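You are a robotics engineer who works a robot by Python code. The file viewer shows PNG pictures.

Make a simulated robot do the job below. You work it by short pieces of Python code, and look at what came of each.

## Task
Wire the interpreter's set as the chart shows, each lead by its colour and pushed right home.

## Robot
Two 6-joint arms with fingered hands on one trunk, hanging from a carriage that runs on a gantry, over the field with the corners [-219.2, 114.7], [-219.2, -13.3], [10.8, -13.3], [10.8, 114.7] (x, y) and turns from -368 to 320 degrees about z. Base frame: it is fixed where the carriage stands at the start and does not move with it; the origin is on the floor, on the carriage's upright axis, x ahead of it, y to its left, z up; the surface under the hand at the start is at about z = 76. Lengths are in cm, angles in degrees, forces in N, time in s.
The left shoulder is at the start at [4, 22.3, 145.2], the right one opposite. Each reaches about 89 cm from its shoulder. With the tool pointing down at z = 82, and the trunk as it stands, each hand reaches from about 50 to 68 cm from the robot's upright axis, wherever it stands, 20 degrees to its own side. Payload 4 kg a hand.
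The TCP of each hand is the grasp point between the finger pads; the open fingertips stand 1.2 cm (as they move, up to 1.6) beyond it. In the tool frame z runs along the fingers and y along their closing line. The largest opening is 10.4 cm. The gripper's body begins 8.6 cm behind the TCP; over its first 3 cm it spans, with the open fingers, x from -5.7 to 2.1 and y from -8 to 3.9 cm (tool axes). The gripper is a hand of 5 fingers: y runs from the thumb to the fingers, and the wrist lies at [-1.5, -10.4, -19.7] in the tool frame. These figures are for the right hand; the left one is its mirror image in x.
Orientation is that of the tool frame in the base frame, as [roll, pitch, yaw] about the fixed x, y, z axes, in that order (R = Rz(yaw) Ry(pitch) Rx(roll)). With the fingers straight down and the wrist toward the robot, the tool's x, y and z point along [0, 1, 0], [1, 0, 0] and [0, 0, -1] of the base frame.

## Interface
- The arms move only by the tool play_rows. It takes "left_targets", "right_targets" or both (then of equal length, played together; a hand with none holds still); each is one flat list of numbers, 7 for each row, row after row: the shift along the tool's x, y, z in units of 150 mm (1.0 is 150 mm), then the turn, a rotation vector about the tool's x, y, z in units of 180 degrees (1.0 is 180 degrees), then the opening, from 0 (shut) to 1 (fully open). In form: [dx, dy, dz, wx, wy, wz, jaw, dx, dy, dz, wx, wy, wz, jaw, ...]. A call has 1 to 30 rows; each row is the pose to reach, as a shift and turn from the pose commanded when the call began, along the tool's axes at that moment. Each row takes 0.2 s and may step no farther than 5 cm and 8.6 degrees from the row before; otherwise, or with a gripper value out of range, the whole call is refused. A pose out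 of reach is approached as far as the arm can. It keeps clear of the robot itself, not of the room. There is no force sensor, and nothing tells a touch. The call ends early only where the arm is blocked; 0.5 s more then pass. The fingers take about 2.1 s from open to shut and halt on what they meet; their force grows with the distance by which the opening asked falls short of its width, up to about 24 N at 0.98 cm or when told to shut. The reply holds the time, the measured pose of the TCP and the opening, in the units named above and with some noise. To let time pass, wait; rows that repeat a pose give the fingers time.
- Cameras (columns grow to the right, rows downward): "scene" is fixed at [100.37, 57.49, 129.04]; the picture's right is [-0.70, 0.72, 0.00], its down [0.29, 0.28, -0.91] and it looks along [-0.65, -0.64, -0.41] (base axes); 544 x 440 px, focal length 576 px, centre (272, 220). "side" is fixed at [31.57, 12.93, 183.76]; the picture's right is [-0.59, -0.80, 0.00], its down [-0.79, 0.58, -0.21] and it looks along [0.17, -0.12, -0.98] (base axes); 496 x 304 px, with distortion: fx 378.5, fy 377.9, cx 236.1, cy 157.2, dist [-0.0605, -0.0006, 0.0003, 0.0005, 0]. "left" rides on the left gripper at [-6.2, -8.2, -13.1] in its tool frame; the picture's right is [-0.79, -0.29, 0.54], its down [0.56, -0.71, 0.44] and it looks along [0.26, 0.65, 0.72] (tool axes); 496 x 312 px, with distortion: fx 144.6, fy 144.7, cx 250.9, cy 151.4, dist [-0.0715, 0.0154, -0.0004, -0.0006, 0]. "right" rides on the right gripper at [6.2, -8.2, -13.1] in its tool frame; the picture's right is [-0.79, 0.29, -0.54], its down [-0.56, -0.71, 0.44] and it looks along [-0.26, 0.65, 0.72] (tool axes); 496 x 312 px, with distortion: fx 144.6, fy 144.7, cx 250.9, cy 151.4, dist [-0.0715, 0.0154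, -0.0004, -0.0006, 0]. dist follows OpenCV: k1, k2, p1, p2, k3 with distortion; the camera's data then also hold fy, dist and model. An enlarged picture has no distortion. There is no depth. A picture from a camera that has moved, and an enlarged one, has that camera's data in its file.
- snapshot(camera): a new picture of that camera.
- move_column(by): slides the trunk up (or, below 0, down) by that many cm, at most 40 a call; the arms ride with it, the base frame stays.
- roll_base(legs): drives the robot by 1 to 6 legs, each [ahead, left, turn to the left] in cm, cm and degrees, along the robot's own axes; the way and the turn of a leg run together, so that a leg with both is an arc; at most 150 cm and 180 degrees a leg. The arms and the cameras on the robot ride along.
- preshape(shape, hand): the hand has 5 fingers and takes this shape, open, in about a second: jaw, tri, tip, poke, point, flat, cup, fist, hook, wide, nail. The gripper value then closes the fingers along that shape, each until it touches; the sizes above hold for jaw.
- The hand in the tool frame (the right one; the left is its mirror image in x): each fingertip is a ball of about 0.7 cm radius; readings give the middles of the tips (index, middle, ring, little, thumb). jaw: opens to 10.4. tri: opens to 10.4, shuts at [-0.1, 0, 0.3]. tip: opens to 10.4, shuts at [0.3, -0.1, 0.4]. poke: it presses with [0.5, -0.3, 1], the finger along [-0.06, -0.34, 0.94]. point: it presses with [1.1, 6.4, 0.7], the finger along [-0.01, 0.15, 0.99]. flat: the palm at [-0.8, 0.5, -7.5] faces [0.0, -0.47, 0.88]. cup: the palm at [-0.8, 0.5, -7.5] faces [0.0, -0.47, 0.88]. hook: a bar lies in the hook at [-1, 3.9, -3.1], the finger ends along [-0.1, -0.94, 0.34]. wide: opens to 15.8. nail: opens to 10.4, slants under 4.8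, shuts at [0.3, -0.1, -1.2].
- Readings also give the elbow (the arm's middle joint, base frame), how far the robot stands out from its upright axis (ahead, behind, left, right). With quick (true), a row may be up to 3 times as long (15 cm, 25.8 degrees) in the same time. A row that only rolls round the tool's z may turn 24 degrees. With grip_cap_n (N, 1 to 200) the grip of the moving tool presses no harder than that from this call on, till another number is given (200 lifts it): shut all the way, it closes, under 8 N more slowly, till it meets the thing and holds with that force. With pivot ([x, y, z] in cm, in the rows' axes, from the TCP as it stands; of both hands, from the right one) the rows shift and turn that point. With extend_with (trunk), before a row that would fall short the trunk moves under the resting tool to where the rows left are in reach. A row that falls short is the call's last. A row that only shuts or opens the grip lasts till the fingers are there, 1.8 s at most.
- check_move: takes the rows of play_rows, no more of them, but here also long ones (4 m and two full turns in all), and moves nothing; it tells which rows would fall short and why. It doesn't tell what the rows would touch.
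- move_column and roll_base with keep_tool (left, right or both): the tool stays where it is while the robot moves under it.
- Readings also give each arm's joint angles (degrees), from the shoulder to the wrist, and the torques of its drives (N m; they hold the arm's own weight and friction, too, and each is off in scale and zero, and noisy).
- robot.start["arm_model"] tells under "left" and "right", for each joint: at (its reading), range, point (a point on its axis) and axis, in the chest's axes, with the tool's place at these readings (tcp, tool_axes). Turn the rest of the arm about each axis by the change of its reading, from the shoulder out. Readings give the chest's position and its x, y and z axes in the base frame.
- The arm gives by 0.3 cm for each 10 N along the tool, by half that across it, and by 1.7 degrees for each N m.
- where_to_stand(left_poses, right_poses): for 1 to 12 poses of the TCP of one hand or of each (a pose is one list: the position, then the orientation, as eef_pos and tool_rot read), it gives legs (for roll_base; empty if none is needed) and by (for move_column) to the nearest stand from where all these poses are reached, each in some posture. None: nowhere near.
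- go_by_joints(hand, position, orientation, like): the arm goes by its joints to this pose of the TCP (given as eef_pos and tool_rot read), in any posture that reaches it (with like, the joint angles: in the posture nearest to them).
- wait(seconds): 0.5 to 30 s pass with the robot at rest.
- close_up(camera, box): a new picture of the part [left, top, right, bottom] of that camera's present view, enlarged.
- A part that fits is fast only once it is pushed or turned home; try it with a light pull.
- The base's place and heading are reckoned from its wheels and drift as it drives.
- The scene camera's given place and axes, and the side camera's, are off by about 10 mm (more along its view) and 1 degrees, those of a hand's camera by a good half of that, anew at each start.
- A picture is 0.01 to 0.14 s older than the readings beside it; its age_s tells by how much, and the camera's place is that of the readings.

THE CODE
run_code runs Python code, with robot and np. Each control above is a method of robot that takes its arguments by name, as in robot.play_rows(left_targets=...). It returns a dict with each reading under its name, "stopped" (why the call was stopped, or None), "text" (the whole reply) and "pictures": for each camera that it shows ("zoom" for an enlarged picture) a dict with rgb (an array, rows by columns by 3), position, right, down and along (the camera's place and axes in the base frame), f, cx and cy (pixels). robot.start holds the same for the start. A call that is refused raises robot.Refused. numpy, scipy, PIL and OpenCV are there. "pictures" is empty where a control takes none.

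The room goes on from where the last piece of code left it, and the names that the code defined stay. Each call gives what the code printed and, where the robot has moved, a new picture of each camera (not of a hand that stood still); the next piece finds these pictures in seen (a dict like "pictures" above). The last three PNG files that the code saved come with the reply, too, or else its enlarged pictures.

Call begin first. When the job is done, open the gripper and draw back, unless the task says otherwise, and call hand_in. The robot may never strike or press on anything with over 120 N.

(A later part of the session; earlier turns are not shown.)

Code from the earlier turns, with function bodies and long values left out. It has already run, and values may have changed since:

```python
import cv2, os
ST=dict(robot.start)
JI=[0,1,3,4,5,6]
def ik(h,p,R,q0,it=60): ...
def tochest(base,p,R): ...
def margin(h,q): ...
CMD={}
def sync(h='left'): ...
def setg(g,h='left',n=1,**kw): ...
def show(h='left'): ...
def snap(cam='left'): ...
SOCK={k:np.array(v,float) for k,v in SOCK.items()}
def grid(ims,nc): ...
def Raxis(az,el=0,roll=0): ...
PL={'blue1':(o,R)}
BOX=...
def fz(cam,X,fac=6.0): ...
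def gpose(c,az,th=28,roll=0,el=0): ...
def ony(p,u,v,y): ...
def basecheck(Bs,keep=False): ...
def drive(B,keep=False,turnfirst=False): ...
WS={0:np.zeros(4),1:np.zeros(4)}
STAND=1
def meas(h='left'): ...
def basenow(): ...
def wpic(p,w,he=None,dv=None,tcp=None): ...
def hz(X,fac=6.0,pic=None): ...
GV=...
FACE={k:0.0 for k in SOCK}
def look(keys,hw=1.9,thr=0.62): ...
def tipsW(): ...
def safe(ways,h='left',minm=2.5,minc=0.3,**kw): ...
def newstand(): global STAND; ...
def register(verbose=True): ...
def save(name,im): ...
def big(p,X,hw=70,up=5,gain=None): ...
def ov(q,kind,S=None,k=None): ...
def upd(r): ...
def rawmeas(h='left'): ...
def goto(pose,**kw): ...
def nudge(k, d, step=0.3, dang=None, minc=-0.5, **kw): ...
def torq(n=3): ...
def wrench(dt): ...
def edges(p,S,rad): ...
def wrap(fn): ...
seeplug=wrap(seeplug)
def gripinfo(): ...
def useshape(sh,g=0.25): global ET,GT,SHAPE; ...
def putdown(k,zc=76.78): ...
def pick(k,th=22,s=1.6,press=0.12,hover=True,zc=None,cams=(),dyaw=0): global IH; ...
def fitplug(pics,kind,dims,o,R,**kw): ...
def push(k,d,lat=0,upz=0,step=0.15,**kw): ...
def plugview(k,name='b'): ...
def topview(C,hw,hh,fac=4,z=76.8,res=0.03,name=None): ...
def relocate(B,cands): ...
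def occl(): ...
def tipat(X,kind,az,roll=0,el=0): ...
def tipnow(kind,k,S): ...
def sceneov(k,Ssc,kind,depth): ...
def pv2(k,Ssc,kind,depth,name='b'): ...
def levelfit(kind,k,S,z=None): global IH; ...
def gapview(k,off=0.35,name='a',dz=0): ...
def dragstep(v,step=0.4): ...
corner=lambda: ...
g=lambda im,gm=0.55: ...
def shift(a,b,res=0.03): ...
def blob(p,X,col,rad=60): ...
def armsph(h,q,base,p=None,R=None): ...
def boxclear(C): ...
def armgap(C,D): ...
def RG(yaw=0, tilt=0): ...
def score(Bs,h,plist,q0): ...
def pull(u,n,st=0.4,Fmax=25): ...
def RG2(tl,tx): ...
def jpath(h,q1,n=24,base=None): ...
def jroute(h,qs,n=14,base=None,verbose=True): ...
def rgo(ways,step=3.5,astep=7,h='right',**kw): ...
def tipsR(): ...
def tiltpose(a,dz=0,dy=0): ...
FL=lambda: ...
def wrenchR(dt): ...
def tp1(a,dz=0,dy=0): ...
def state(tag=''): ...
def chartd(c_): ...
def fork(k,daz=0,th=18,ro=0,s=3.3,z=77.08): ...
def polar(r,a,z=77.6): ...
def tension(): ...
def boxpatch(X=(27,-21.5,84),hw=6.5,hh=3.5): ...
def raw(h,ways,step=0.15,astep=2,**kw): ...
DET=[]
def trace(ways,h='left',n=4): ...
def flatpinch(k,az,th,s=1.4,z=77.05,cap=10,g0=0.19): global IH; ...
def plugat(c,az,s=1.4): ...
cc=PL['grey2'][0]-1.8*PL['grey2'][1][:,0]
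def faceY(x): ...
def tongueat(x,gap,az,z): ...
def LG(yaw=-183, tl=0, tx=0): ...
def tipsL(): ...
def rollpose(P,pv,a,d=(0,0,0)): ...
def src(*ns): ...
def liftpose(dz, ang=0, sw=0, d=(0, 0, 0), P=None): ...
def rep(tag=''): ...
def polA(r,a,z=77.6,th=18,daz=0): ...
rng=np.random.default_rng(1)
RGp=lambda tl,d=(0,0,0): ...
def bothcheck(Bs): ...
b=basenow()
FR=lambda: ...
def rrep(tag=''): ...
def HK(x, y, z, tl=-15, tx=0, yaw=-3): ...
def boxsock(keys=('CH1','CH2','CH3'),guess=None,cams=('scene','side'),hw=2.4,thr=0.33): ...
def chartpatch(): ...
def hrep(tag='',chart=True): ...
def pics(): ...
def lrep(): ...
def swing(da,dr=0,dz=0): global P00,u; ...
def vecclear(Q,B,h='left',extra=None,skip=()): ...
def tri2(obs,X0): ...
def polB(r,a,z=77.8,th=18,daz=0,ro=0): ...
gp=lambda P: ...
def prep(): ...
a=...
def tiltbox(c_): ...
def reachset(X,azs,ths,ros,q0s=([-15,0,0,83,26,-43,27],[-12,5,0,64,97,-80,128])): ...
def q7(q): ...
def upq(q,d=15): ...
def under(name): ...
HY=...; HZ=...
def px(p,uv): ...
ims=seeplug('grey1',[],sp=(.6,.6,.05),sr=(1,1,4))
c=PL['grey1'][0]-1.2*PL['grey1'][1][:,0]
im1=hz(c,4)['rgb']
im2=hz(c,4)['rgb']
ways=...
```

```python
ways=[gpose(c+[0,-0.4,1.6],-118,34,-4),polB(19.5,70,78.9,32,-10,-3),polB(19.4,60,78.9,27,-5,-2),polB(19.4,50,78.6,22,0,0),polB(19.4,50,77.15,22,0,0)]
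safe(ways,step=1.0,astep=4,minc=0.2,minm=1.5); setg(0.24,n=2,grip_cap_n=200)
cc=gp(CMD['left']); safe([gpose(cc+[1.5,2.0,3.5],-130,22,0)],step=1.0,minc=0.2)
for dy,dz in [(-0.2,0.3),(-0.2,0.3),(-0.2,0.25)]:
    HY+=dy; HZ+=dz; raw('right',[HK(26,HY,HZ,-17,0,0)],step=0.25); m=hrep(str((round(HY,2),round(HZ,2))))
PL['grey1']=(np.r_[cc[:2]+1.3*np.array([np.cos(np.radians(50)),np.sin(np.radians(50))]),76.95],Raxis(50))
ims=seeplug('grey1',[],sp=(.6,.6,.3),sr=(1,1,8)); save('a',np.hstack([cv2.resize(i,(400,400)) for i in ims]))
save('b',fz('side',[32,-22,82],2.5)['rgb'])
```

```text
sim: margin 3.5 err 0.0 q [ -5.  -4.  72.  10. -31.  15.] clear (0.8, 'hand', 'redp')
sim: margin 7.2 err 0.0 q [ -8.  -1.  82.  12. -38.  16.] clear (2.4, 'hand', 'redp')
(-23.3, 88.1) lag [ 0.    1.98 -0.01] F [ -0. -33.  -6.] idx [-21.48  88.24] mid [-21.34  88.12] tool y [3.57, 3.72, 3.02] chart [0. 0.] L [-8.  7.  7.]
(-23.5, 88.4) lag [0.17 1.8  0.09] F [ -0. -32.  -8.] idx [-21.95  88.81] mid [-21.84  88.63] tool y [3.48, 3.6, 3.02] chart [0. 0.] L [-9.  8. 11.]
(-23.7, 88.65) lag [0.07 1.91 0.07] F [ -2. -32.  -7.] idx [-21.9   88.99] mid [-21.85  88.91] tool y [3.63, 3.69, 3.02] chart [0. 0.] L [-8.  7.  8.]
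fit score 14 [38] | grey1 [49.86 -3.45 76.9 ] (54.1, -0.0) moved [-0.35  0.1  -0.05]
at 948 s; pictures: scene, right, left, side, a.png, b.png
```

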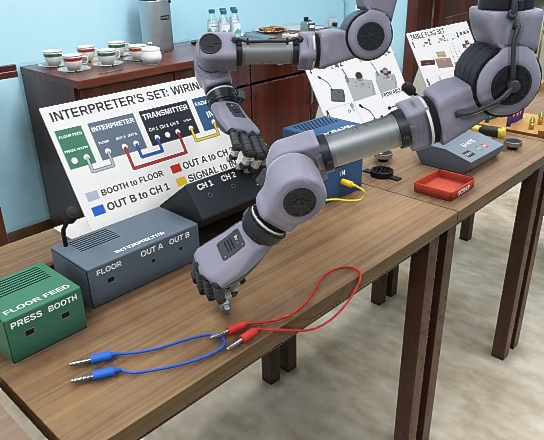

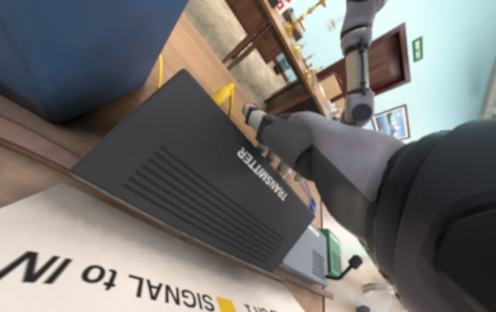

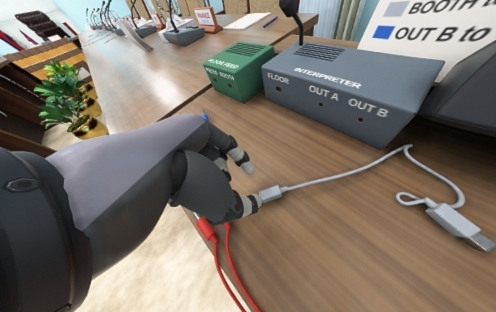

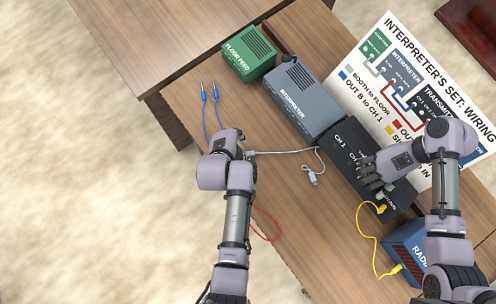

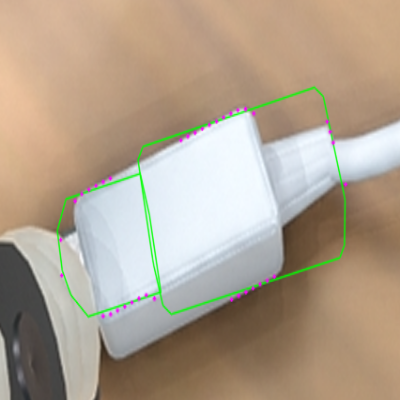

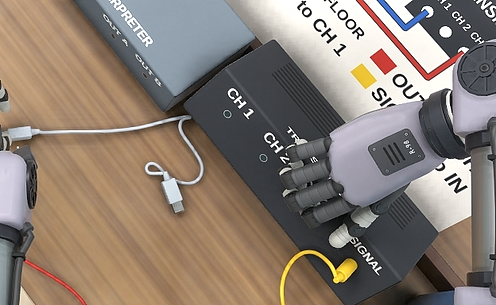

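```python
pic=snap(); save('a',cv2.resize(hz([38,-18,79],2.2,pic)['rgb'],None,fx=2,fy=2,interpolation=cv2.INTER_CUBIC))
safe([gpose(cc+[8,8,9],-135,22,0)],minc=0.5); save('b',fz('scene',[37,-17,80],4)['rgb']); hrep()
```

```text
sim: margin 12.2 err 0.0 q [ -9.  14.  92.  29. -47.  13.] clear (5.6, 'hand', 'redp')
 lag [0.06 1.88 0.09] F [  0. -31.  -8.] idx [-21.93  89.01] mid [-21.86  88.8 ] tool y [3.63, 3.7, 3.02] chart [0. 0.] L [-6. 18. 15.]
at 950 s; pictures: scene, left, side, a.png, b.png
```

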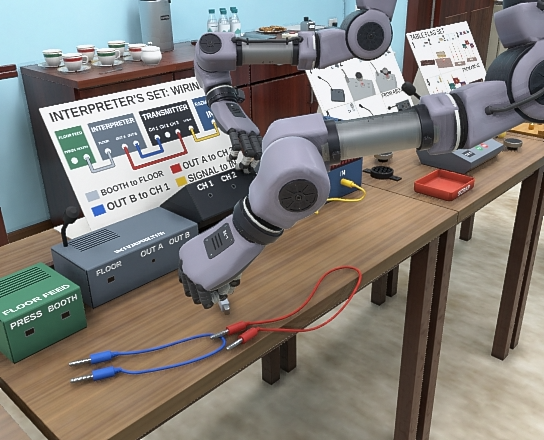

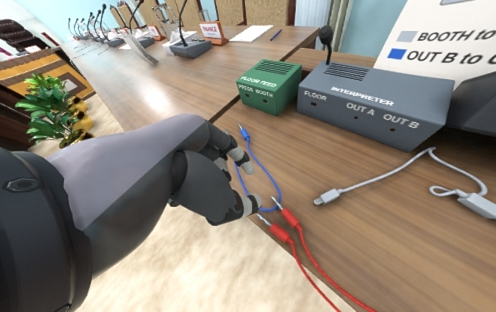

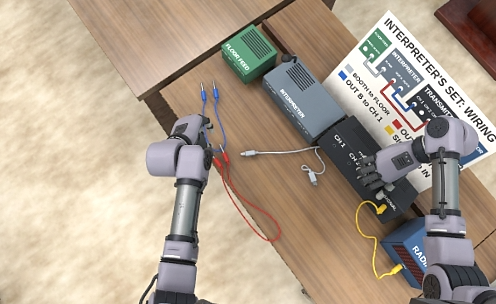

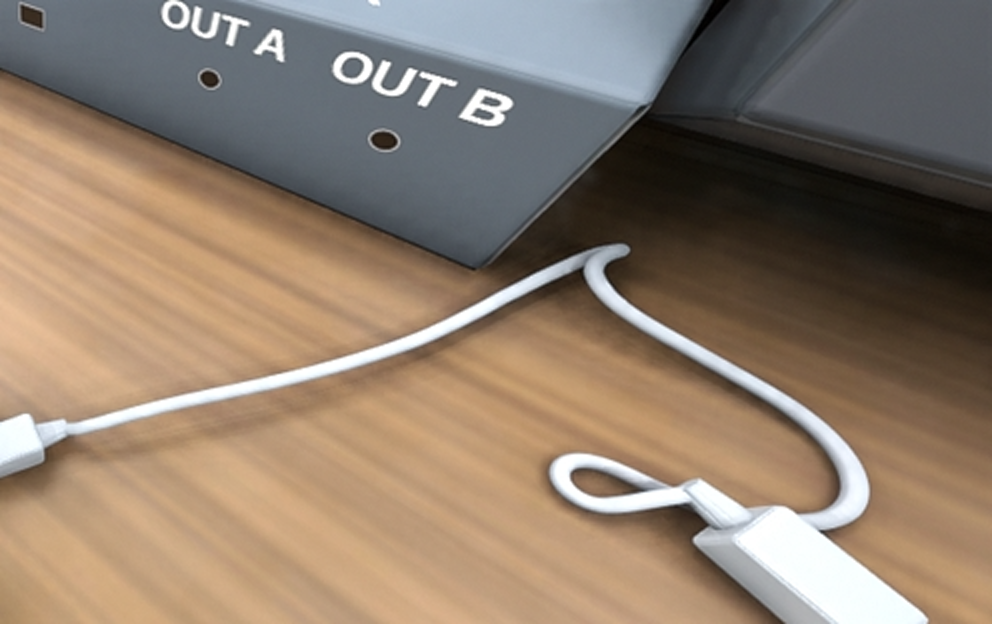

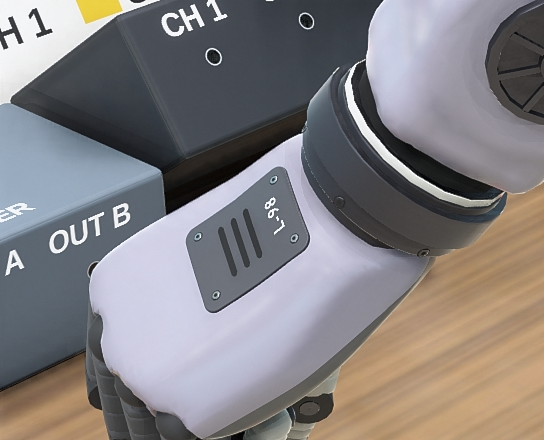

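```python
save('a',topview((43,-11),15,11,fac=2.6,z=76.7,res=0.03))
PL['grey1']=(np.array([50.6,-2.6,76.9]),Raxis(50))
ims=seeplug('grey1',['side'],sp=(.8,.8,.2),sr=(1,1,10)); save('b',np.hstack([cv2.resize(i,(400,400)) for i in ims]))
save('c',fz('side',[33,-13,77],6)['rgb'])
```

```text
fit score 98 [73, 51] | grey1 [50.3  -2.47 77.06] (61.2, -0.4) moved [-0.3   0.13  0.16]
at 950 s; pictures: a.png, b.png, c.png
```

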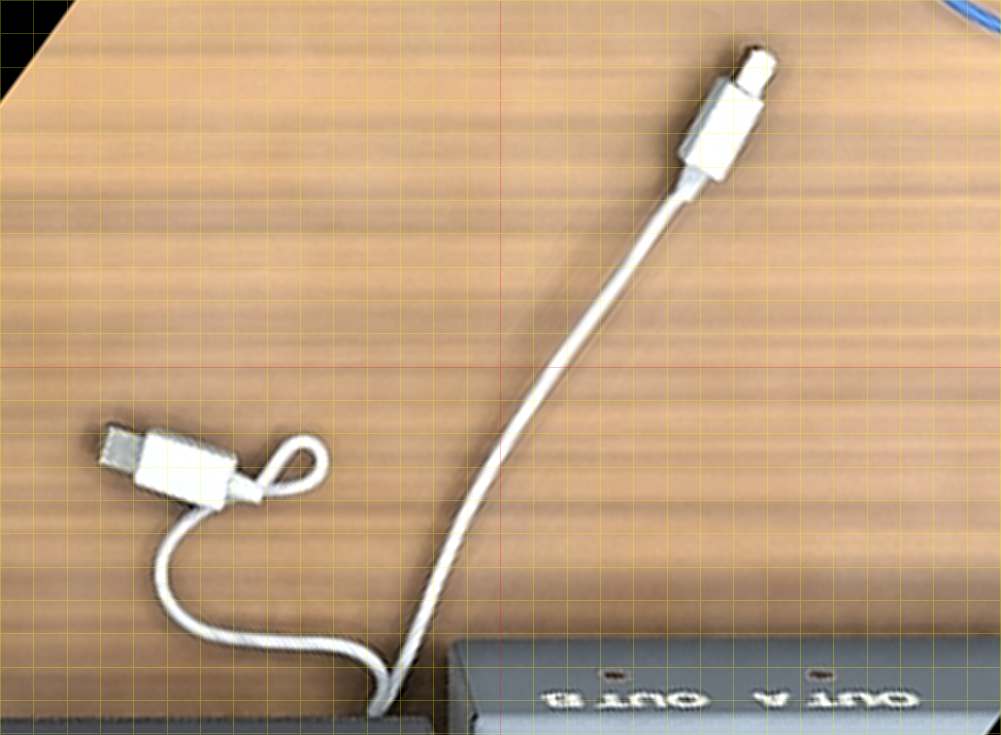

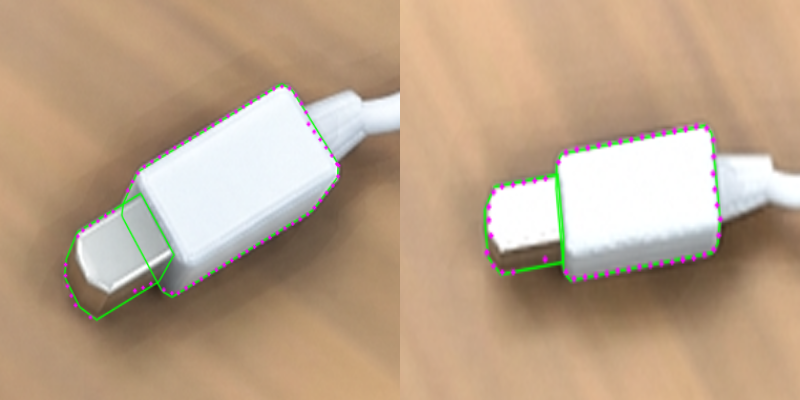

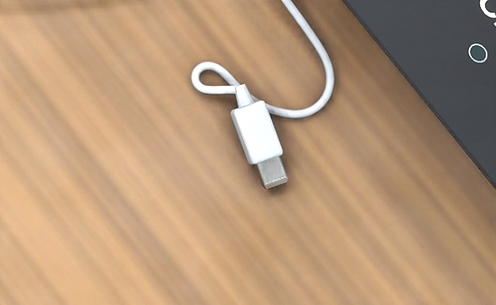

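```python
c=flatpinch('grey1',-122,22,s=1.3,z=77.1,cap=10,g0=0.22)
ways=[gpose(c+[0,0.3,3],-122,22),gpose([51,-1,86],-126,22),gpose([54,-1.5,92],-132,22)]
safe(ways,step=1.5,minc=0.2); a=topview((43,-11),15,11,fac=2.6,z=76.7,res=0.04); b=hz([42,-14,80],1.5)['rgb']; print(ST['left_finger_gap'])
save('a',a); save('b',b)
```

```text
sim: margin 4.5 err 0.0 q [ -9.  -6.  78.  -1. -32.  30.] clear (2.8, 'hand', 'redp')
sim: margin 4.8 err 0.0 q [ -7.  -5.  71.  -1. -27.  30.] clear (0.6, 'hand', 'redp')
Traceback (most recent call last):
  File "code265", line 1, in <module>
    c=flatpinch('grey1',-122,22,s=1.3,z=77.1,cap=10,g0=0.22)
  File "code195", line 7, in flatpinch
    goto(gpose(c+[0,0,2.2],az,th),minc=0.8); safe([gpose(c,az,th)],step=0.6,minc=0.8)
                                             ~~~~^^^^^^^^^^^^^^^^^^^^^^^^^^^^^^^^^^^^
  File "code51", line 4, in safe
    if me>0.3 or mm<minm or LAST['cl'][0]<minc: raise Abort('not moved')
                                                ^^^^^^^^^^^^^^^^^^^^^^^^
Abort: not moved
at 952 s; pictures: scene, left, side
```

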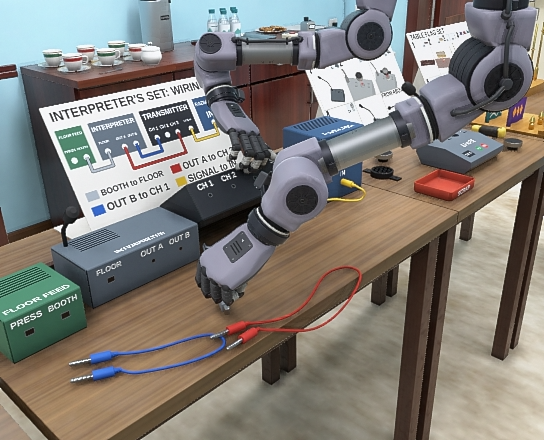

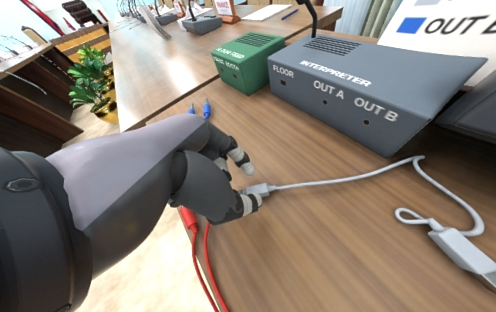

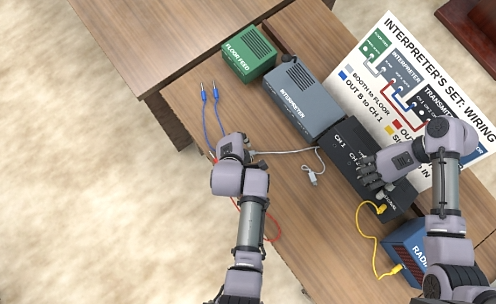

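```python
safe([gpose(c*0+np.r_[(PL['grey1'][0]-1.3*PL['grey1'][1][:,0])[:2],79.3],-124,19)],minc=0.5)
c=PL['grey1'][0]-1.3*PL['grey1'][1][:,0]; c[2]=77.1
safe([gpose(c,-124,19)],step=0.6,minc=0.5)
setg(0.0,n=3,grip_cap_n=5); setg(0.0,n=2,grip_cap_n=10); snap(); print('pinch',ST['left_finger_gap'],np.round(tipsW(),2))
p,R=meas(); IH=(R.T@(PL['grey1'][0]-p),R.T@PL['grey1'][1])
ways=[gpose(c+[0.3,0.5,3],-124,20),gpose([52,-1,86],-128,22),gpose([55,-1.5,92],-134,22)]
safe(ways,step=1.5,minc=0.2); a=topview((43,-11),15,11,fac=2.6,z=76.7,res=0.04); b=hz([42,-14,80],1.5)['rgb']; print(ST['left_finger_gap'])
save('a',a); save('b',b)
```

```text
sim: margin 3.7 err 0.0 q [ -8.  -6.  78.  -5. -32.  29.] clear (3.2, 'hand', 'redp')
sim: margin 4.1 err 0.0 q [ -7.  -6.  71.  -5. -28.  29.] clear (1.0, 'hand', 'redp')
pinch 0.85 [[50.44 -4.05 77.11]
 [48.71 -2.64 77.11]]
sim: margin 4.4 err 0.0 q [ -8.   6. 103.  17. -59.  18.] clear (2.4, 'hand', 'redp')
0.82
at 960 s; pictures: scene, left, side, a.png, b.png
```

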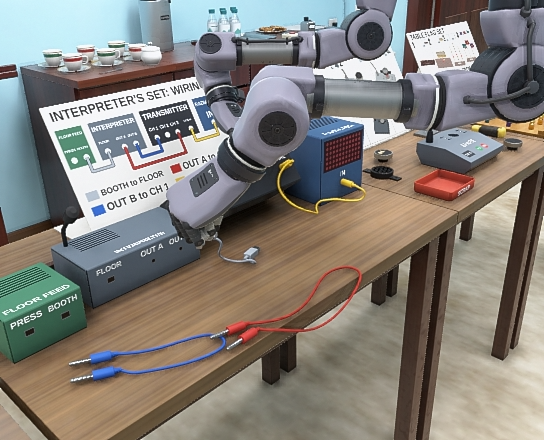

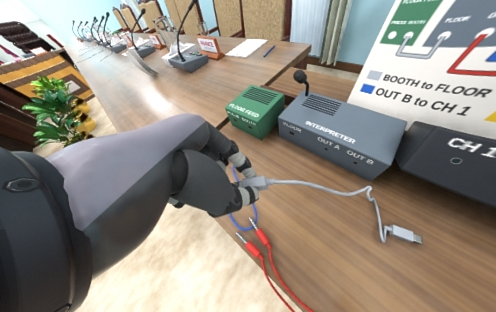

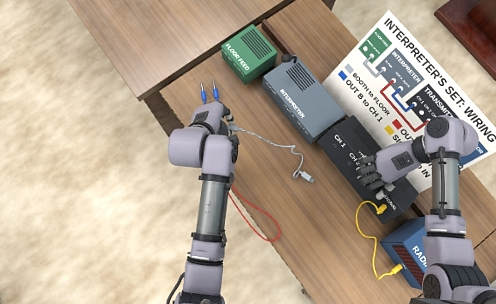

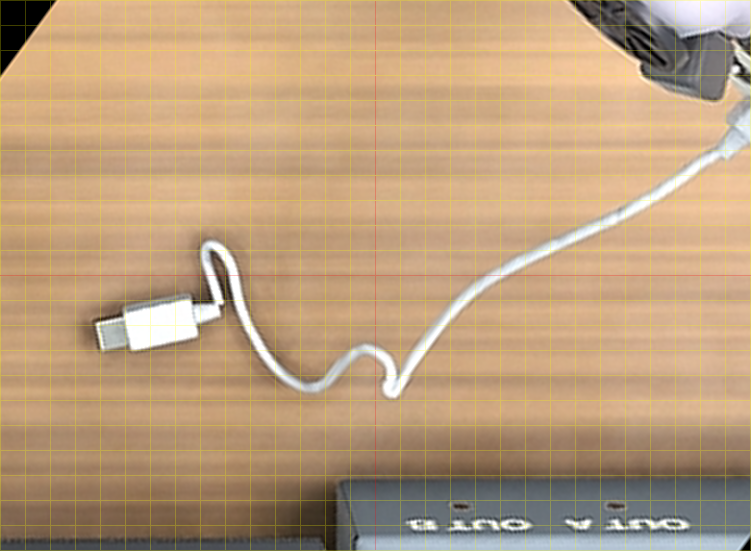

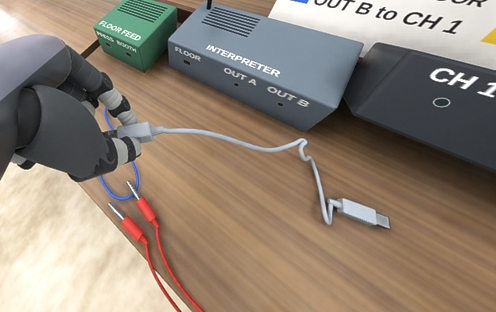

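```python
for y,z in [(-23.1,88.1),(-22.6,87.4),(-22.2,86.7),(-21.9,86.0),(-21.7,85.2),(-21.5,84.4)]:
    HY,HZ=y,z; raw('right',[HK(26,HY,HZ,-17,0,0)],step=0.25); m=hrep(str((HY,HZ)))
    if m>0.1: break
save('a',fz('side',[25,-18,80],2.5)['rgb']); save('b',fz('scene',[20,-18,80],4)['rgb'])
```

```text
(-23.1, 88.1) lag [-0.03  1.84  0.01] F [ -0. -29.  -5.] idx [-21.36  88.37] mid [-21.31  88.18] tool y [3.63, 3.69, 3.02] chart [0. 0.] L [-5. 11.  6.]
(-22.6, 87.4) lag [-0.12  1.93 -0.24] F [ -3. -29.  -0.] idx [-20.77  87.42] mid [-20.72  87.22] tool y [3.63, 3.69, 3.02] chart [0. 0.] L [-5. 11.  7.]
(-22.2, 86.7) lag [-0.11  1.93 -0.26] F [ -4. -28.  -1.] idx [-20.37  86.68] mid [-20.29  86.61] tool y [3.63, 3.71, 3.23] chart [0. 0.] L [-5. 11.  7.]
(-21.9, 86.0) lag [-0.02  1.88  0.3 ] F [ -0. -30. -14.] idx [-20.24  86.6 ] mid [-20.32  86.61] tool y [3.52, 3.45, 3.04] chart [0. 0.] L [-4. 10.  6.]
(-21.7, 85.2) lag [0.05 1.9  0.06] F [ -1. -29.  -8.] idx [-19.76  85.43] mid [-19.81  85.35] tool y [3.78, 3.74, 3.36] chart [0. 0.] L [-5. 13.  7.]
(-21.5, 84.4) lag [-0.02  2.31 -0.07] F [ -1. -34.  -4.] idx [-19.46  84.55] mid [-19.27  84.53] tool y [3.47, 3.66, 3.3] chart [0. 0.] L [-6. 10.  7.]
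at 968 s; pictures: scene, right, side, a.png, b.png
```

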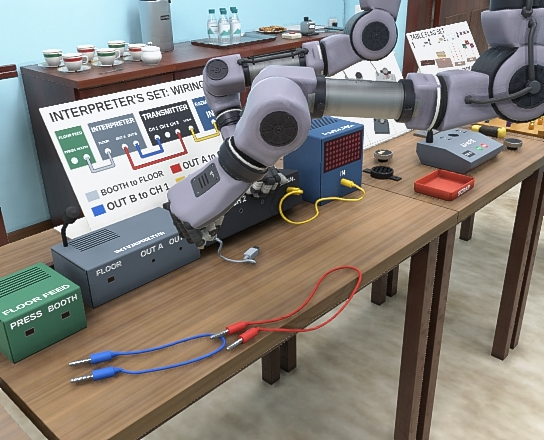

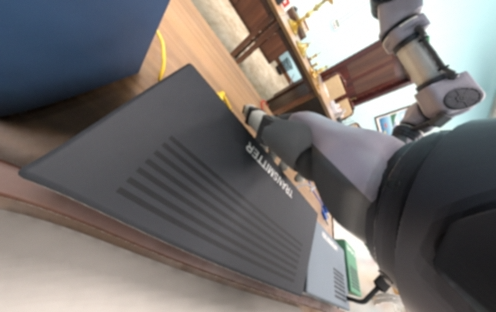

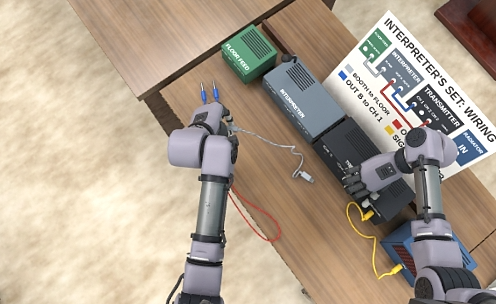

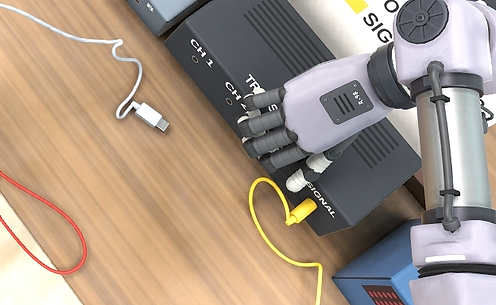

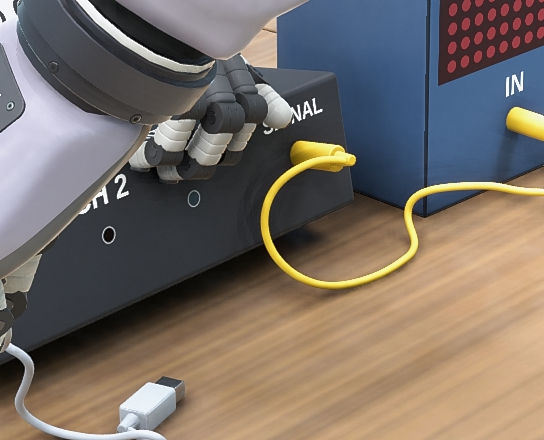

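```python
for y,z in [(-21.4,83.8),(-21.4,83.2),(-21.3,82.7),(-21.3,82.3),(-21.2,81.9),(-21.0,81.6)]:
    HY,HZ=y,z; raw('right',[HK(26,HY,HZ,-17,0,0)],step=0.15); m=hrep(str((HY,HZ)))
b1=fz('scene',[20,-18,80],4)['rgb']
raw('right',[HK(26,-19.5,81.6,-17,0,0)],step=0.3); hrep('half'); raw('right',[HK(26,-17.7,81.8,-17,0,0)],step=0.3); hrep('off')
save('b',np.hstack([b1,fz('scene',[20,-18,80],4)['rgb']]))
```

```text
(-21.4, 83.8) lag [ 0.09  2.67 -0.23] F [ -3. -36.   2.] idx [-19.16  83.8 ] mid [-18.76  83.73] tool y [3.3, 3.7, 3.31] chart [0. 0.] L [-6. 12.  8.]
(-21.4, 83.2) lag [ 0.05  2.84 -0.39] F [ -2. -40.   1.] idx [-18.99  83.05] mid [-18.58  82.96] tool y [3.31, 3.7, 3.13] chart [0. 0.] L [-6. 12.  7.]
(-21.3, 82.7) lag [-0.05  2.96 -0.32] F [ -2. -42.  -0.] idx [-18.77  82.62] mid [-18.36  82.52] tool y [3.31, 3.7, 3.13] chart [0. 0.] L [-6. 11.  9.]
(-21.3, 82.3) lag [ 0.    2.91 -0.09] F [ -1. -43.  -9.] idx [-18.93  82.44] mid [-18.42  82.37] tool y [3.21, 3.7, 3.13] chart [0. 0.] L [-5. 12.  7.]
(-21.2, 81.9) lag [0.19 2.91 0.18] F [  0. -44. -15.] idx [-18.85  82.33] mid [-18.32  82.27] tool y [3.21, 3.7, 3.16] chart [0. 0.] L [-6. 12.  8.]
(-21.0, 81.6) lag [0.12 2.63 0.55] F [  2. -42. -23.] idx [-18.84  82.34] mid [-18.41  82.36] tool y [3.31, 3.7, 3.16] chart [0. 0.] L [-6. 11.  7.]
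half lag [0.07 1.52 0.38] F [  0. -24. -15.] idx [-18.79  82.19] mid [-18.    82.13] tool y [2.94, 3.7, 2.94] chart [0. 0.] L [-5. 11.  7.]
off lag [-0.11  0.09  0.04] F [-0. -0. -0.] idx [-18.    81.92] mid [-17.61  81.92] tool y [3.31, 3.7, 2.66] chart [0. 0.] L [-5. 11.  7.]
at 979 s; pictures: scene, right, left, side, b.png
```

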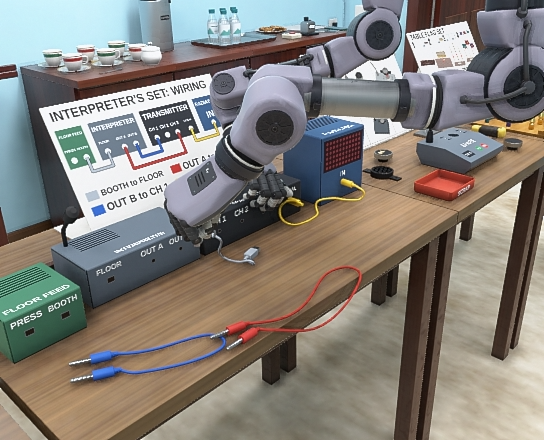

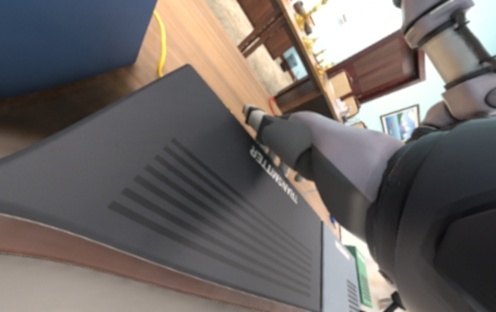

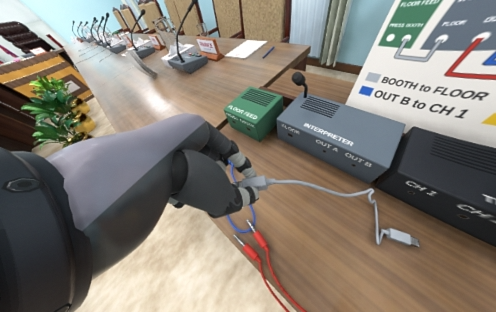

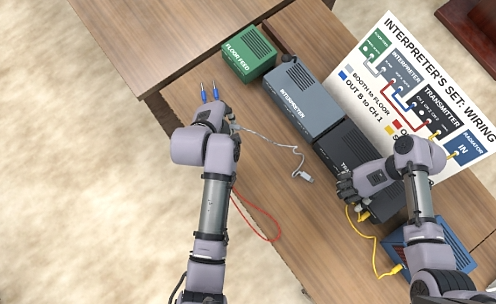

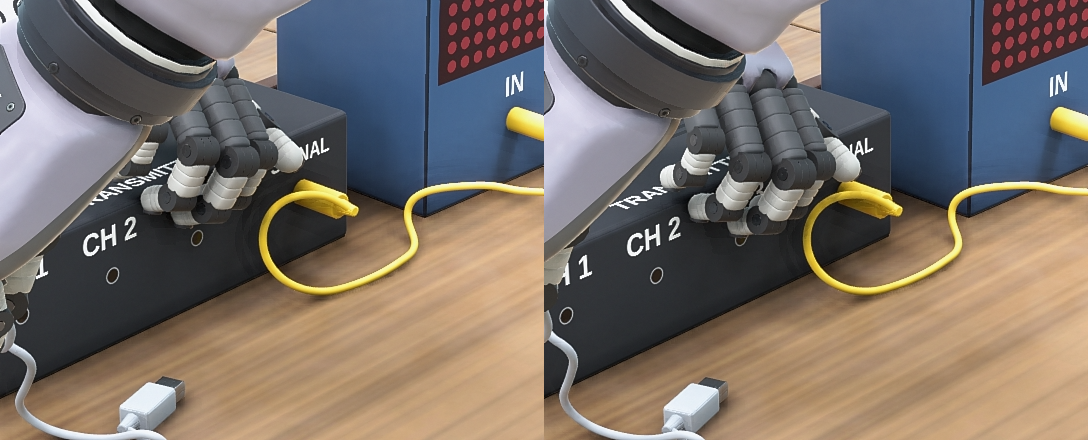

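```python
rgo([HK(26,-17.6,86.5,-20),HK(27,-21,93,-28)],step=1.5)
BOX['trans']=([12,-31.5,70],[40.4,-19.0,84.0]); BOX.pop('rhand',None)
W,cl,ag=jroute('right',[[18,-6.0,0,98,42,-93,-128],[35,-5,0,110,36,-80,-110],[35,15,0,115,36,-80,-110]])
if cl[0]>1.5 and ag[0]>3: rgo(W)
snap(); sync('left'); show()
for X in ([52,-9],[50,-8],[55,-8]):
    for azf in (-220,-240,-260):
        print(X,azf,end=' '); trace([gpose([55,-4,86],-160,19)]+[gpose([X[0],X[1],83],a,19) for a in np.linspace(-180,azf,4)]+[gpose([X[0],X[1],77.1],azf,19)])
```

```text
right [ 26.42 -24.69  91.63] [-0.8, -3.6, 0.0, 99.9, 42.4, -101.7, -130.1]
route (3.3, 'cam', 'chart3') (27.7, 'hand', 'cam') [[28.0, -26.0, 92.0], [32.0, -29.0, 96.0], [37.0, -32.0, 100.0], [41.0, -35.0, 105.0], [44.0, -38.0, 111.0], [46.0, -42.0, 119.0], [47.0, -45.0, 127.0], [46.0, -47.0, 134.0], [43.0, -50.0, 134.0], [40.0, -53.0, 135.0], [37.0, -56.0, 137.0]] [ 36. -57. 137.]
right [ 35.85 -56.99 136.91] [34.9, 15.1, 0.0, 114.9, 36.1, -80.0, -110.0]
left pos [55.28 -1.58 92.29] rpy [-175.2, 21.7, 61.6] dcmd [0. 0. 0.] gap 0.83 q [-8.4, 6.1, 0.0, 103.4, 17.3, -58.3, 18.5] chest [  5.84   9.12 -41.84 146.55]
[52, -9] -220 err 2.7 min [ -7.   1.   6.  21. -79. -91.] max [ 46.   8. 100.  41. -58.  12.] step 30 (2.4, 'hand', 'table')
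[52, -9] -240 err 4.79 min [ -7.  -2.  21.  21. -82. -97.] max [ 42.   8. 100.  40. -58.  12.] step 10 (1.2, 'hand', 'interp')
[52, -9] -260 err 6.21 min [  -7.   -5.    8.   21.  -83. -112.] max [ 48.   8. 100.  40. -58.  12.] step 14 (0.7, 'hand', 'interp')
[50, -8] -220 err 1.46 min [ -7.   0.  30.  21. -83. -83.] max [ 33.   8. 100.  39. -58.  12.] step 19 (2.4, 'hand', 'table')
[50, -8] -240 err 3.43 min [ -7.  -2.  18.  21. -85. -98.] max [ 42.   8. 100.  40. -58.  12.] step 13 (2.2, 'hand', 'interp')
[50, -8] -260 err 4.91 min [  -7.   -6.   18.   19.  -89. -109.] max [ 42.   8. 100.  40. -58.  12.] step 10 (1.7, 'hand', 'interp')
[55, -8] -220 err 4.01 min [ -7.   3.  20.  21. -76. -86.] max [ 42.   8. 100.  43. -58.  12.] step 14 (2.4, 'hand', 'table')
[55, -8] -240 err 5.83 min [ -7.   0.  23.  21. -84. -98.] max [ 42.   8. 100.  43. -58.  12.] step 12 (2.2, 'hand', 'interp')
[55, -8] -260 err 6.96 min [  -7.   -3.   11.   21.  -84. -113.] max [ 48.   8. 100.  43. -58.  12.] step 14 (1.7, 'hand', 'interp')
at 992 s; pictures: scene, right, side
```

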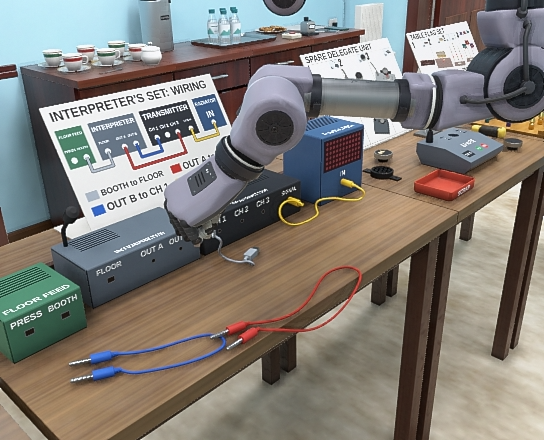

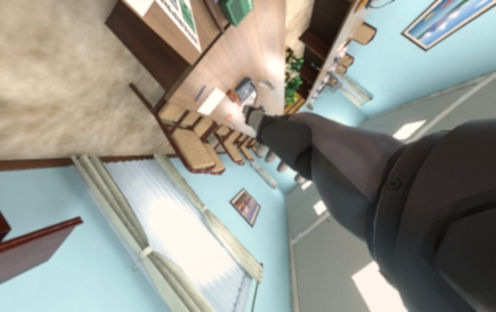

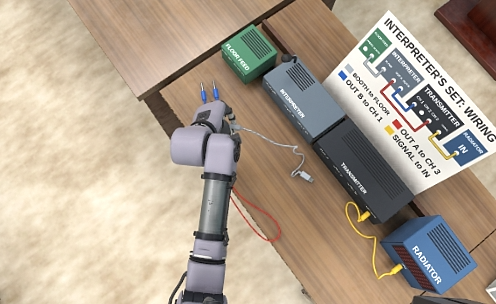

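```python
BOX.pop('redp',None)
Bs=np.vstack([[[4,16,-86,137]],rng.uniform([-10,0,-110,124],[10.5,35,-55,146],(5000,4))])
ins=lambda k,gap,th=20:gpose(SOCK[k]+[0,1.6+gap,0],-90,th)
sets={'turn':[gpose([55,-2,90],-134,20),gpose([52,-6,84],-180,19),gpose([49,-8,82],-220,19),gpose([49,-8,77.1],-245,19)],
      'g2':[gpose([34.5,-13,80],-173,20),gpose([34.5,-13,77],-173,20),gpose([45,-8,82],-130,20),gpose([55,-8,82],-90,20)],
      'floor':[gpose([49,-8,77],-65,20),ins('FLOOR',6),ins('FLOOR',-0.5)],
      'booth':[ins('BOOTH',6),ins('BOOTH',-0.5)]}
SC={}
for n,pl in sets.items():
    SC[n],Qs=score(Bs,'left',pl,[10,20,0,70,10,-70,20 if n in('turn','g2') else 70]); print(n,round(SC[n][0],1),[np.round(Qx[0][JI]).astype(int).tolist() for Qx in Qs])
for combo in (['turn','g2','floor','booth'],['turn','g2','floor'],['floor','booth','g2']):
    s=np.min([SC[n] for n in combo],0)
    for i in np.argsort(-s)[:3]: print(combo,np.round(Bs[i]),[round(SC[n][i]) for n in SC])
```

```text
turn -35.4 [[-66, 78, 117, -41, -48, 172], [-59, 87, 94, -130, -6, 172], [-66, 122, 89, -122, -27, 172], [-66, 134, 84, -135, -32, 172]]
g2 21.1 [[-31, 13, 113, 15, -45, 27], [-29, 11, 107, 16, -41, 24], [-41, 20, 113, -18, -47, 93], [-31, 25, 106, -17, -71, 126]]
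floor 16.0 [[-20, 6, 94, -31, -83, 140], [-24, 29, 95, -12, -66, 125], [-11, 25, 87, -14, -68, 118]]
booth 36.9 [[-29, 44, 85, 0, -53, 130], [-15, 38, 78, -1, -57, 120]]
['turn', 'g2', 'floor', 'booth'] [  7.  34. -97. 140.] [18, 21, 18, 37]
['turn', 'g2', 'floor', 'booth'] [  6.  35. -94. 137.] [18, 20, 17, 36]
['turn', 'g2', 'floor', 'booth'] [  6.  28. -94. 143.] [16, 20, 17, 36]
['turn', 'g2', 'floor'] [  7.  34. -97. 140.] [18, 21, 18, 37]
['turn', 'g2', 'floor'] [  6.  35. -94. 137.] [18, 20, 17, 36]
['turn', 'g2', 'floor'] [  6.  28. -94. 143.] [16, 20, 17, 36]
['floor', 'booth', 'g2'] [ -6.  22. -87. 135.] [-6, 31, 30, 34]
['floor', 'booth', 'g2'] [ -6.  19. -85. 136.] [-40, 29, 29, 36]
['floor', 'booth', 'g2'] [ -7.  21. -87. 137.] [-42, 29, 31, 28]
at 992 s; pictures: none, as the robot has not moved
```

```python
BT=np.array([4,30,-93,138.])
for n,pl in sets.items():
    s,Qs=score(BT[None],'left',pl,[10,20,0,70,10,-70,20 if n in('turn','g2') else 70]); print(n,round(s[0],1),end='; ')
b=np.array(basenow(),float); route=[[5,20,-42,146.5],[5,20,-62,146.5],[4,30,-62,146.5],[4,30,-93,146.5],BT]
basecheck(route,keep=True)
def rightcheck(Bs):
    q=np.array(ST['right_joint angles'],float); a=np.array(basenow(),float); cl=(99,)
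    for B_ in Bs:
        B_=np.array(B_,float)
        for t in np.linspace(0,1,10): cl=min(cl,boxclear(armsph('right',q,a+(B_-a)*t)))
        a=B_
    print('right',cl); return cl[0]
if rightcheck(route)>4 and basecheck(route,keep=True)[1]>3:
    drive(route[1],keep=True); drive(BT,keep=True); newstand(); snap(); show()
```

```text
turn -1.7; g2 23.2; floor 19.2; booth 41.7; basecheck (16.4, 'hand', 'table') -5.433795237936951
right (12.5, 'elbow', 'chart3')
basecheck (16.4, 'hand', 'table') -5.433795237936951
at 992 s; pictures: none, as the robot has not moved
```

```python
def routecheck(route,P0=None):
    P0=P0 or meas(); q=np.array(ST['left_joint angles'],float); a=np.array(basenow(),float); mm=999; Qs=[]
    for B_ in route:
        B_=np.array(B_,float)
        for t in np.linspace(0,1,7)[1:]:
            q,e=ik('left',*tochest(a+(B_-a)*t,*P0),q); mm=min(mm,margin('left',q) if e<0.3 else -e)
        a=B_; Qs.append(np.round(q[JI]).astype(int).tolist())
    return round(mm,1),Qs
for BT in ([6,34,-96,139],[6,30,-94,141]):
    print([round(score(np.array([BT],float),'left',pl,[10,20,0,70,10,-70,20 if n in('turn','g2') else 70])[0][0],1) for n,pl in sets.items()])
    for route in ([[6,9,-62,146.5],[6,22,-62,146.5],[6,22,-80,146.5],[6,BT[1],-80,146.5],[6,BT[1],BT[2],146.5],BT],):
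        print(routecheck(route), rightcheck(route))
```

```text
[np.float64(15.8), np.float64(22.0), np.float64(18.8), np.float64(35.8)]
right (12.5, 'elbow', 'chart3')
(np.float64(-1.2), [[-34, 30, 111, 12, -38, 59], [-11, 12, 102, 8, -53, 44], [-36, 34, 107, -2, -39, 87], [-12, 22, 97, 3, -50, 68], [-39, 43, 100, -6, -39, 113], [-59, 71, 112, -12, -43, 150]]) 12.5
[np.float64(15.9), np.float64(19.9), np.float64(17.0), np.float64(38.5)]
right (12.5, 'elbow', 'chart3')
(np.float64(5.8), [[-34, 30, 111, 12, -38, 59], [-11, 12, 102, 8, -53, 44], [-36, 34, 107, -2, -39, 87], [-20, 26, 101, 3, -47, 73], [-44, 44, 103, -11, -37, 117], [-60, 66, 111, -17, -40, 147]]) 12.5
at 992 s; pictures: none, as the robot has not moved
```

```python
BT=[6,30,-94,141]; route=[[6,9,-55,146.5],[6,20,-55,146.5],[6,20,-75,146.5],[6,30,-75,146.5],[6,30,-94,146.5],BT]
ways=[gpose([53,-4,88],-155,19),gpose([50,-6,85],-178,19)]
em,Qt=trace(ways); sv=list(ST['left_joint angles']); ST['left_joint angles']=list(Qt[-1]); m,Qs=routecheck(route,ways[-1]); ST['left_joint angles']=sv; print(m,Qs)
if em<0.1 and m>3:
    safe(ways,step=2,astep=5)
    drive(route[0],keep=True); drive(route[2],keep=True); drive(BT,keep=True); newstand(); snap(); show()
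```

```text
err 0.0 min [ -7.   3.  83.  20. -68. -33.] max [  4.   6. 101.  37. -59.  12.] step 7 (10.3, 'hand', 'table')
15.4 [[-10, 17, 93, 46, -58, -21], [6, 5, 79, 35, -61, -22], [-16, 26, 93, 45, -44, -1], [1, 18, 80, 39, -50, -5], [-25, 37, 90, 44, -28, 21], [-33, 45, 100, 37, -28, 37]]
sim: margin 13.3 err 0.0 q [  4.   3.  83.  37. -68. -33.] clear (10.3, 'hand', 'table')
basecheck (10.2, 'hand', 'table') 13.73507422452679
base [  5.85   9.11 -54.85 146.55]
basecheck (10.2, 'hand', 'table') 15.648226330713772
base [  5.97  19.95 -74.95 146.69]
basecheck (10.3, 'hand', 'table') 27.95555106270848
basecheck (10.3, 'hand', 'table') 32.36427803966695
base [  6.06  30.04 -94.05 141.32]
left pos [50.31 -5.14 85.21] rpy [-175.4, 18.3, 17.2] dcmd [-0.04  0.19 -0.03] gap 0.72 q [-33.5, 44.8, 0.0, 100.5, 36.7, -27.8, 37.7] chest [  6.06  30.04 -94.05 141.32]
at 1011 s; pictures: scene, right, left, side
```

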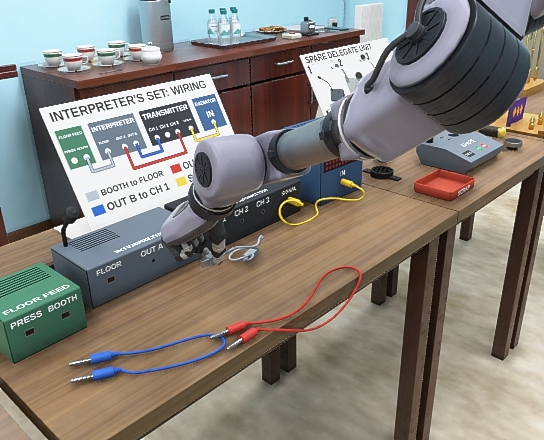

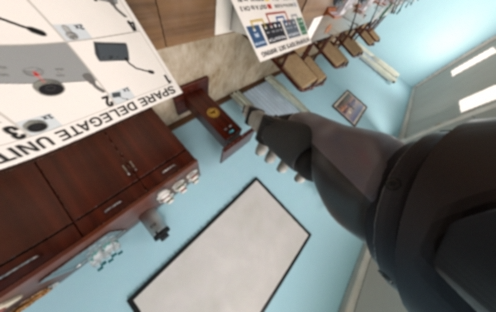

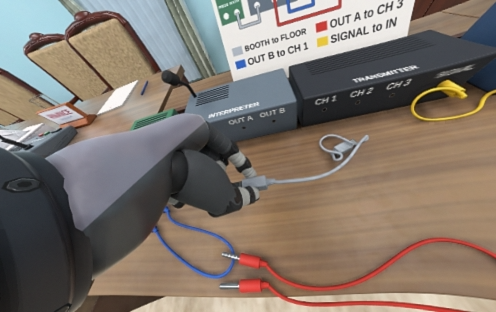

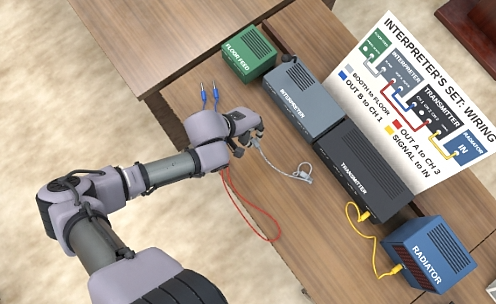

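```python
SOCK['CH1']=np.array([36.2,-19.1,80.15]); SOCK['CH2']=np.array([30.2,-19.1,80.15]); SOCK['CH3']=np.array([24.2,-19.1,80.15]); SOCK['SIG']=np.array([16.3,-19.1,80.15])
print(FACE)
KS=['BOOTH','FLOOR','OUTA','OUTB','CH1','CH2','CH3']; DET.clear(); n0=len(GV)
look(KS)
for P in (gpose([55,-6,84],-150,19),gpose([60,-5,84],-125,19)):
    safe([P],step=2.5,astep=6); look(KS)
VV=GV[n0:]; CHobs=[(k,p,uv) for v in VV for k,p,uv in v['obs'] if k.startswith('CH')]
for v in VV: v['obs']=[o for o in v['obs'] if not o[0].startswith('CH')]
register(); sync('left')
save('a',grid(DET,7))
```

```text
{'PRESS': 1.7, 'BOOTH': 1.7, 'FLOOR': 0.0, 'OUTA': 0.0, 'OUTB': 0.0, 'CH1': 0.0, 'CH2': 0.0, 'CH3': 0.0, 'SIG': 0.0, 'IN': -2.7}
BOOTH 0.06 FLOOR 0.12 OUTA 0.88 OUTB 0.86 CH1 0.91 CH2 0.91 CH3 0.92 
sim: margin 32.5 err 0.0 q [-32.  40.  94.   7. -31.  80.] clear (9.3, 'hand', 'table')
BOOTH 0.08 FLOOR 0.85 OUTA 0.87 OUTB 0.9 CH1 0.93 
sim: margin 33.8 err 0.0 q [-31.  39.  92.  -4. -42. 109.] clear (9.3, 'hand', 'table')
BOOTH 0.8 FLOOR 0.86 OUTA 0.9 OUTB 0.9 
W [-0.04  0.06  0.03 -0.11] rms px 2.452315227143421 n 9
at 1015 s; pictures: scene, left, side, a.png
```

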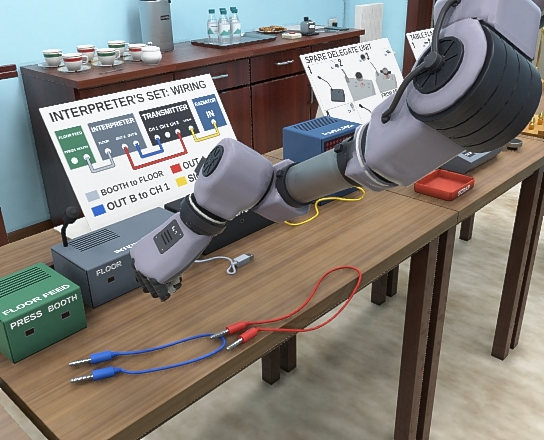

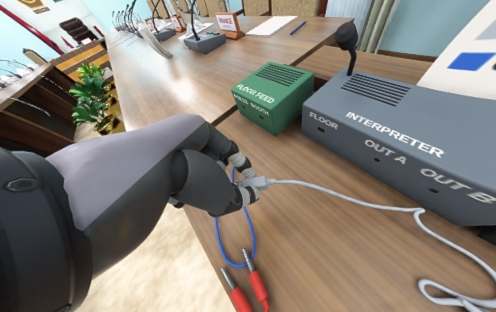

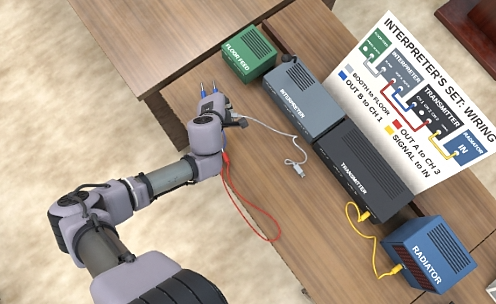

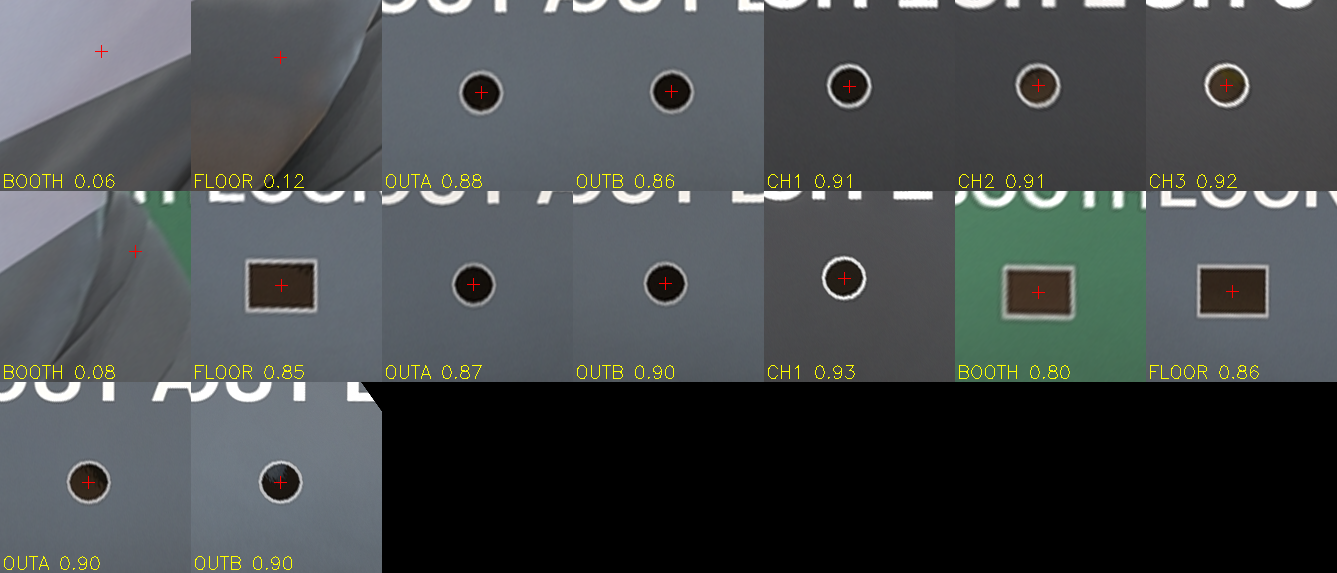

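```python
for k in ('CH1','CH2','CH3'):
    print(k,[np.round(ony(wpic(p,WS[STAND]),uv,-19.1),2) for kk,p,uv in CHobs if kk==k])
for X in ([58,-8],[55,-8],[52,-8]):
    for azf in (-225,-240,-255):
        print(X,azf,end=' '); trace([gpose([X[0],X[1]+2,82],a,19) for a in np.linspace(-150,azf,5)]+[gpose([X[0],X[1],77.1],azf,19)])
```

```text
Traceback (most recent call last):
  File "code275", line 2, in <module>
    print(k,[np.round(ony(wpic(p,WS[STAND]),uv,-19.1),2) for kk,p,uv in CHobs if kk==k])
                      ~~~^^^^^^^^^^^^^^^^^^^^^^^^^^^^
TypeError: ony() missing 1 required positional argument: 'y'
at 1015 s; pictures: none, as the robot has not moved
```

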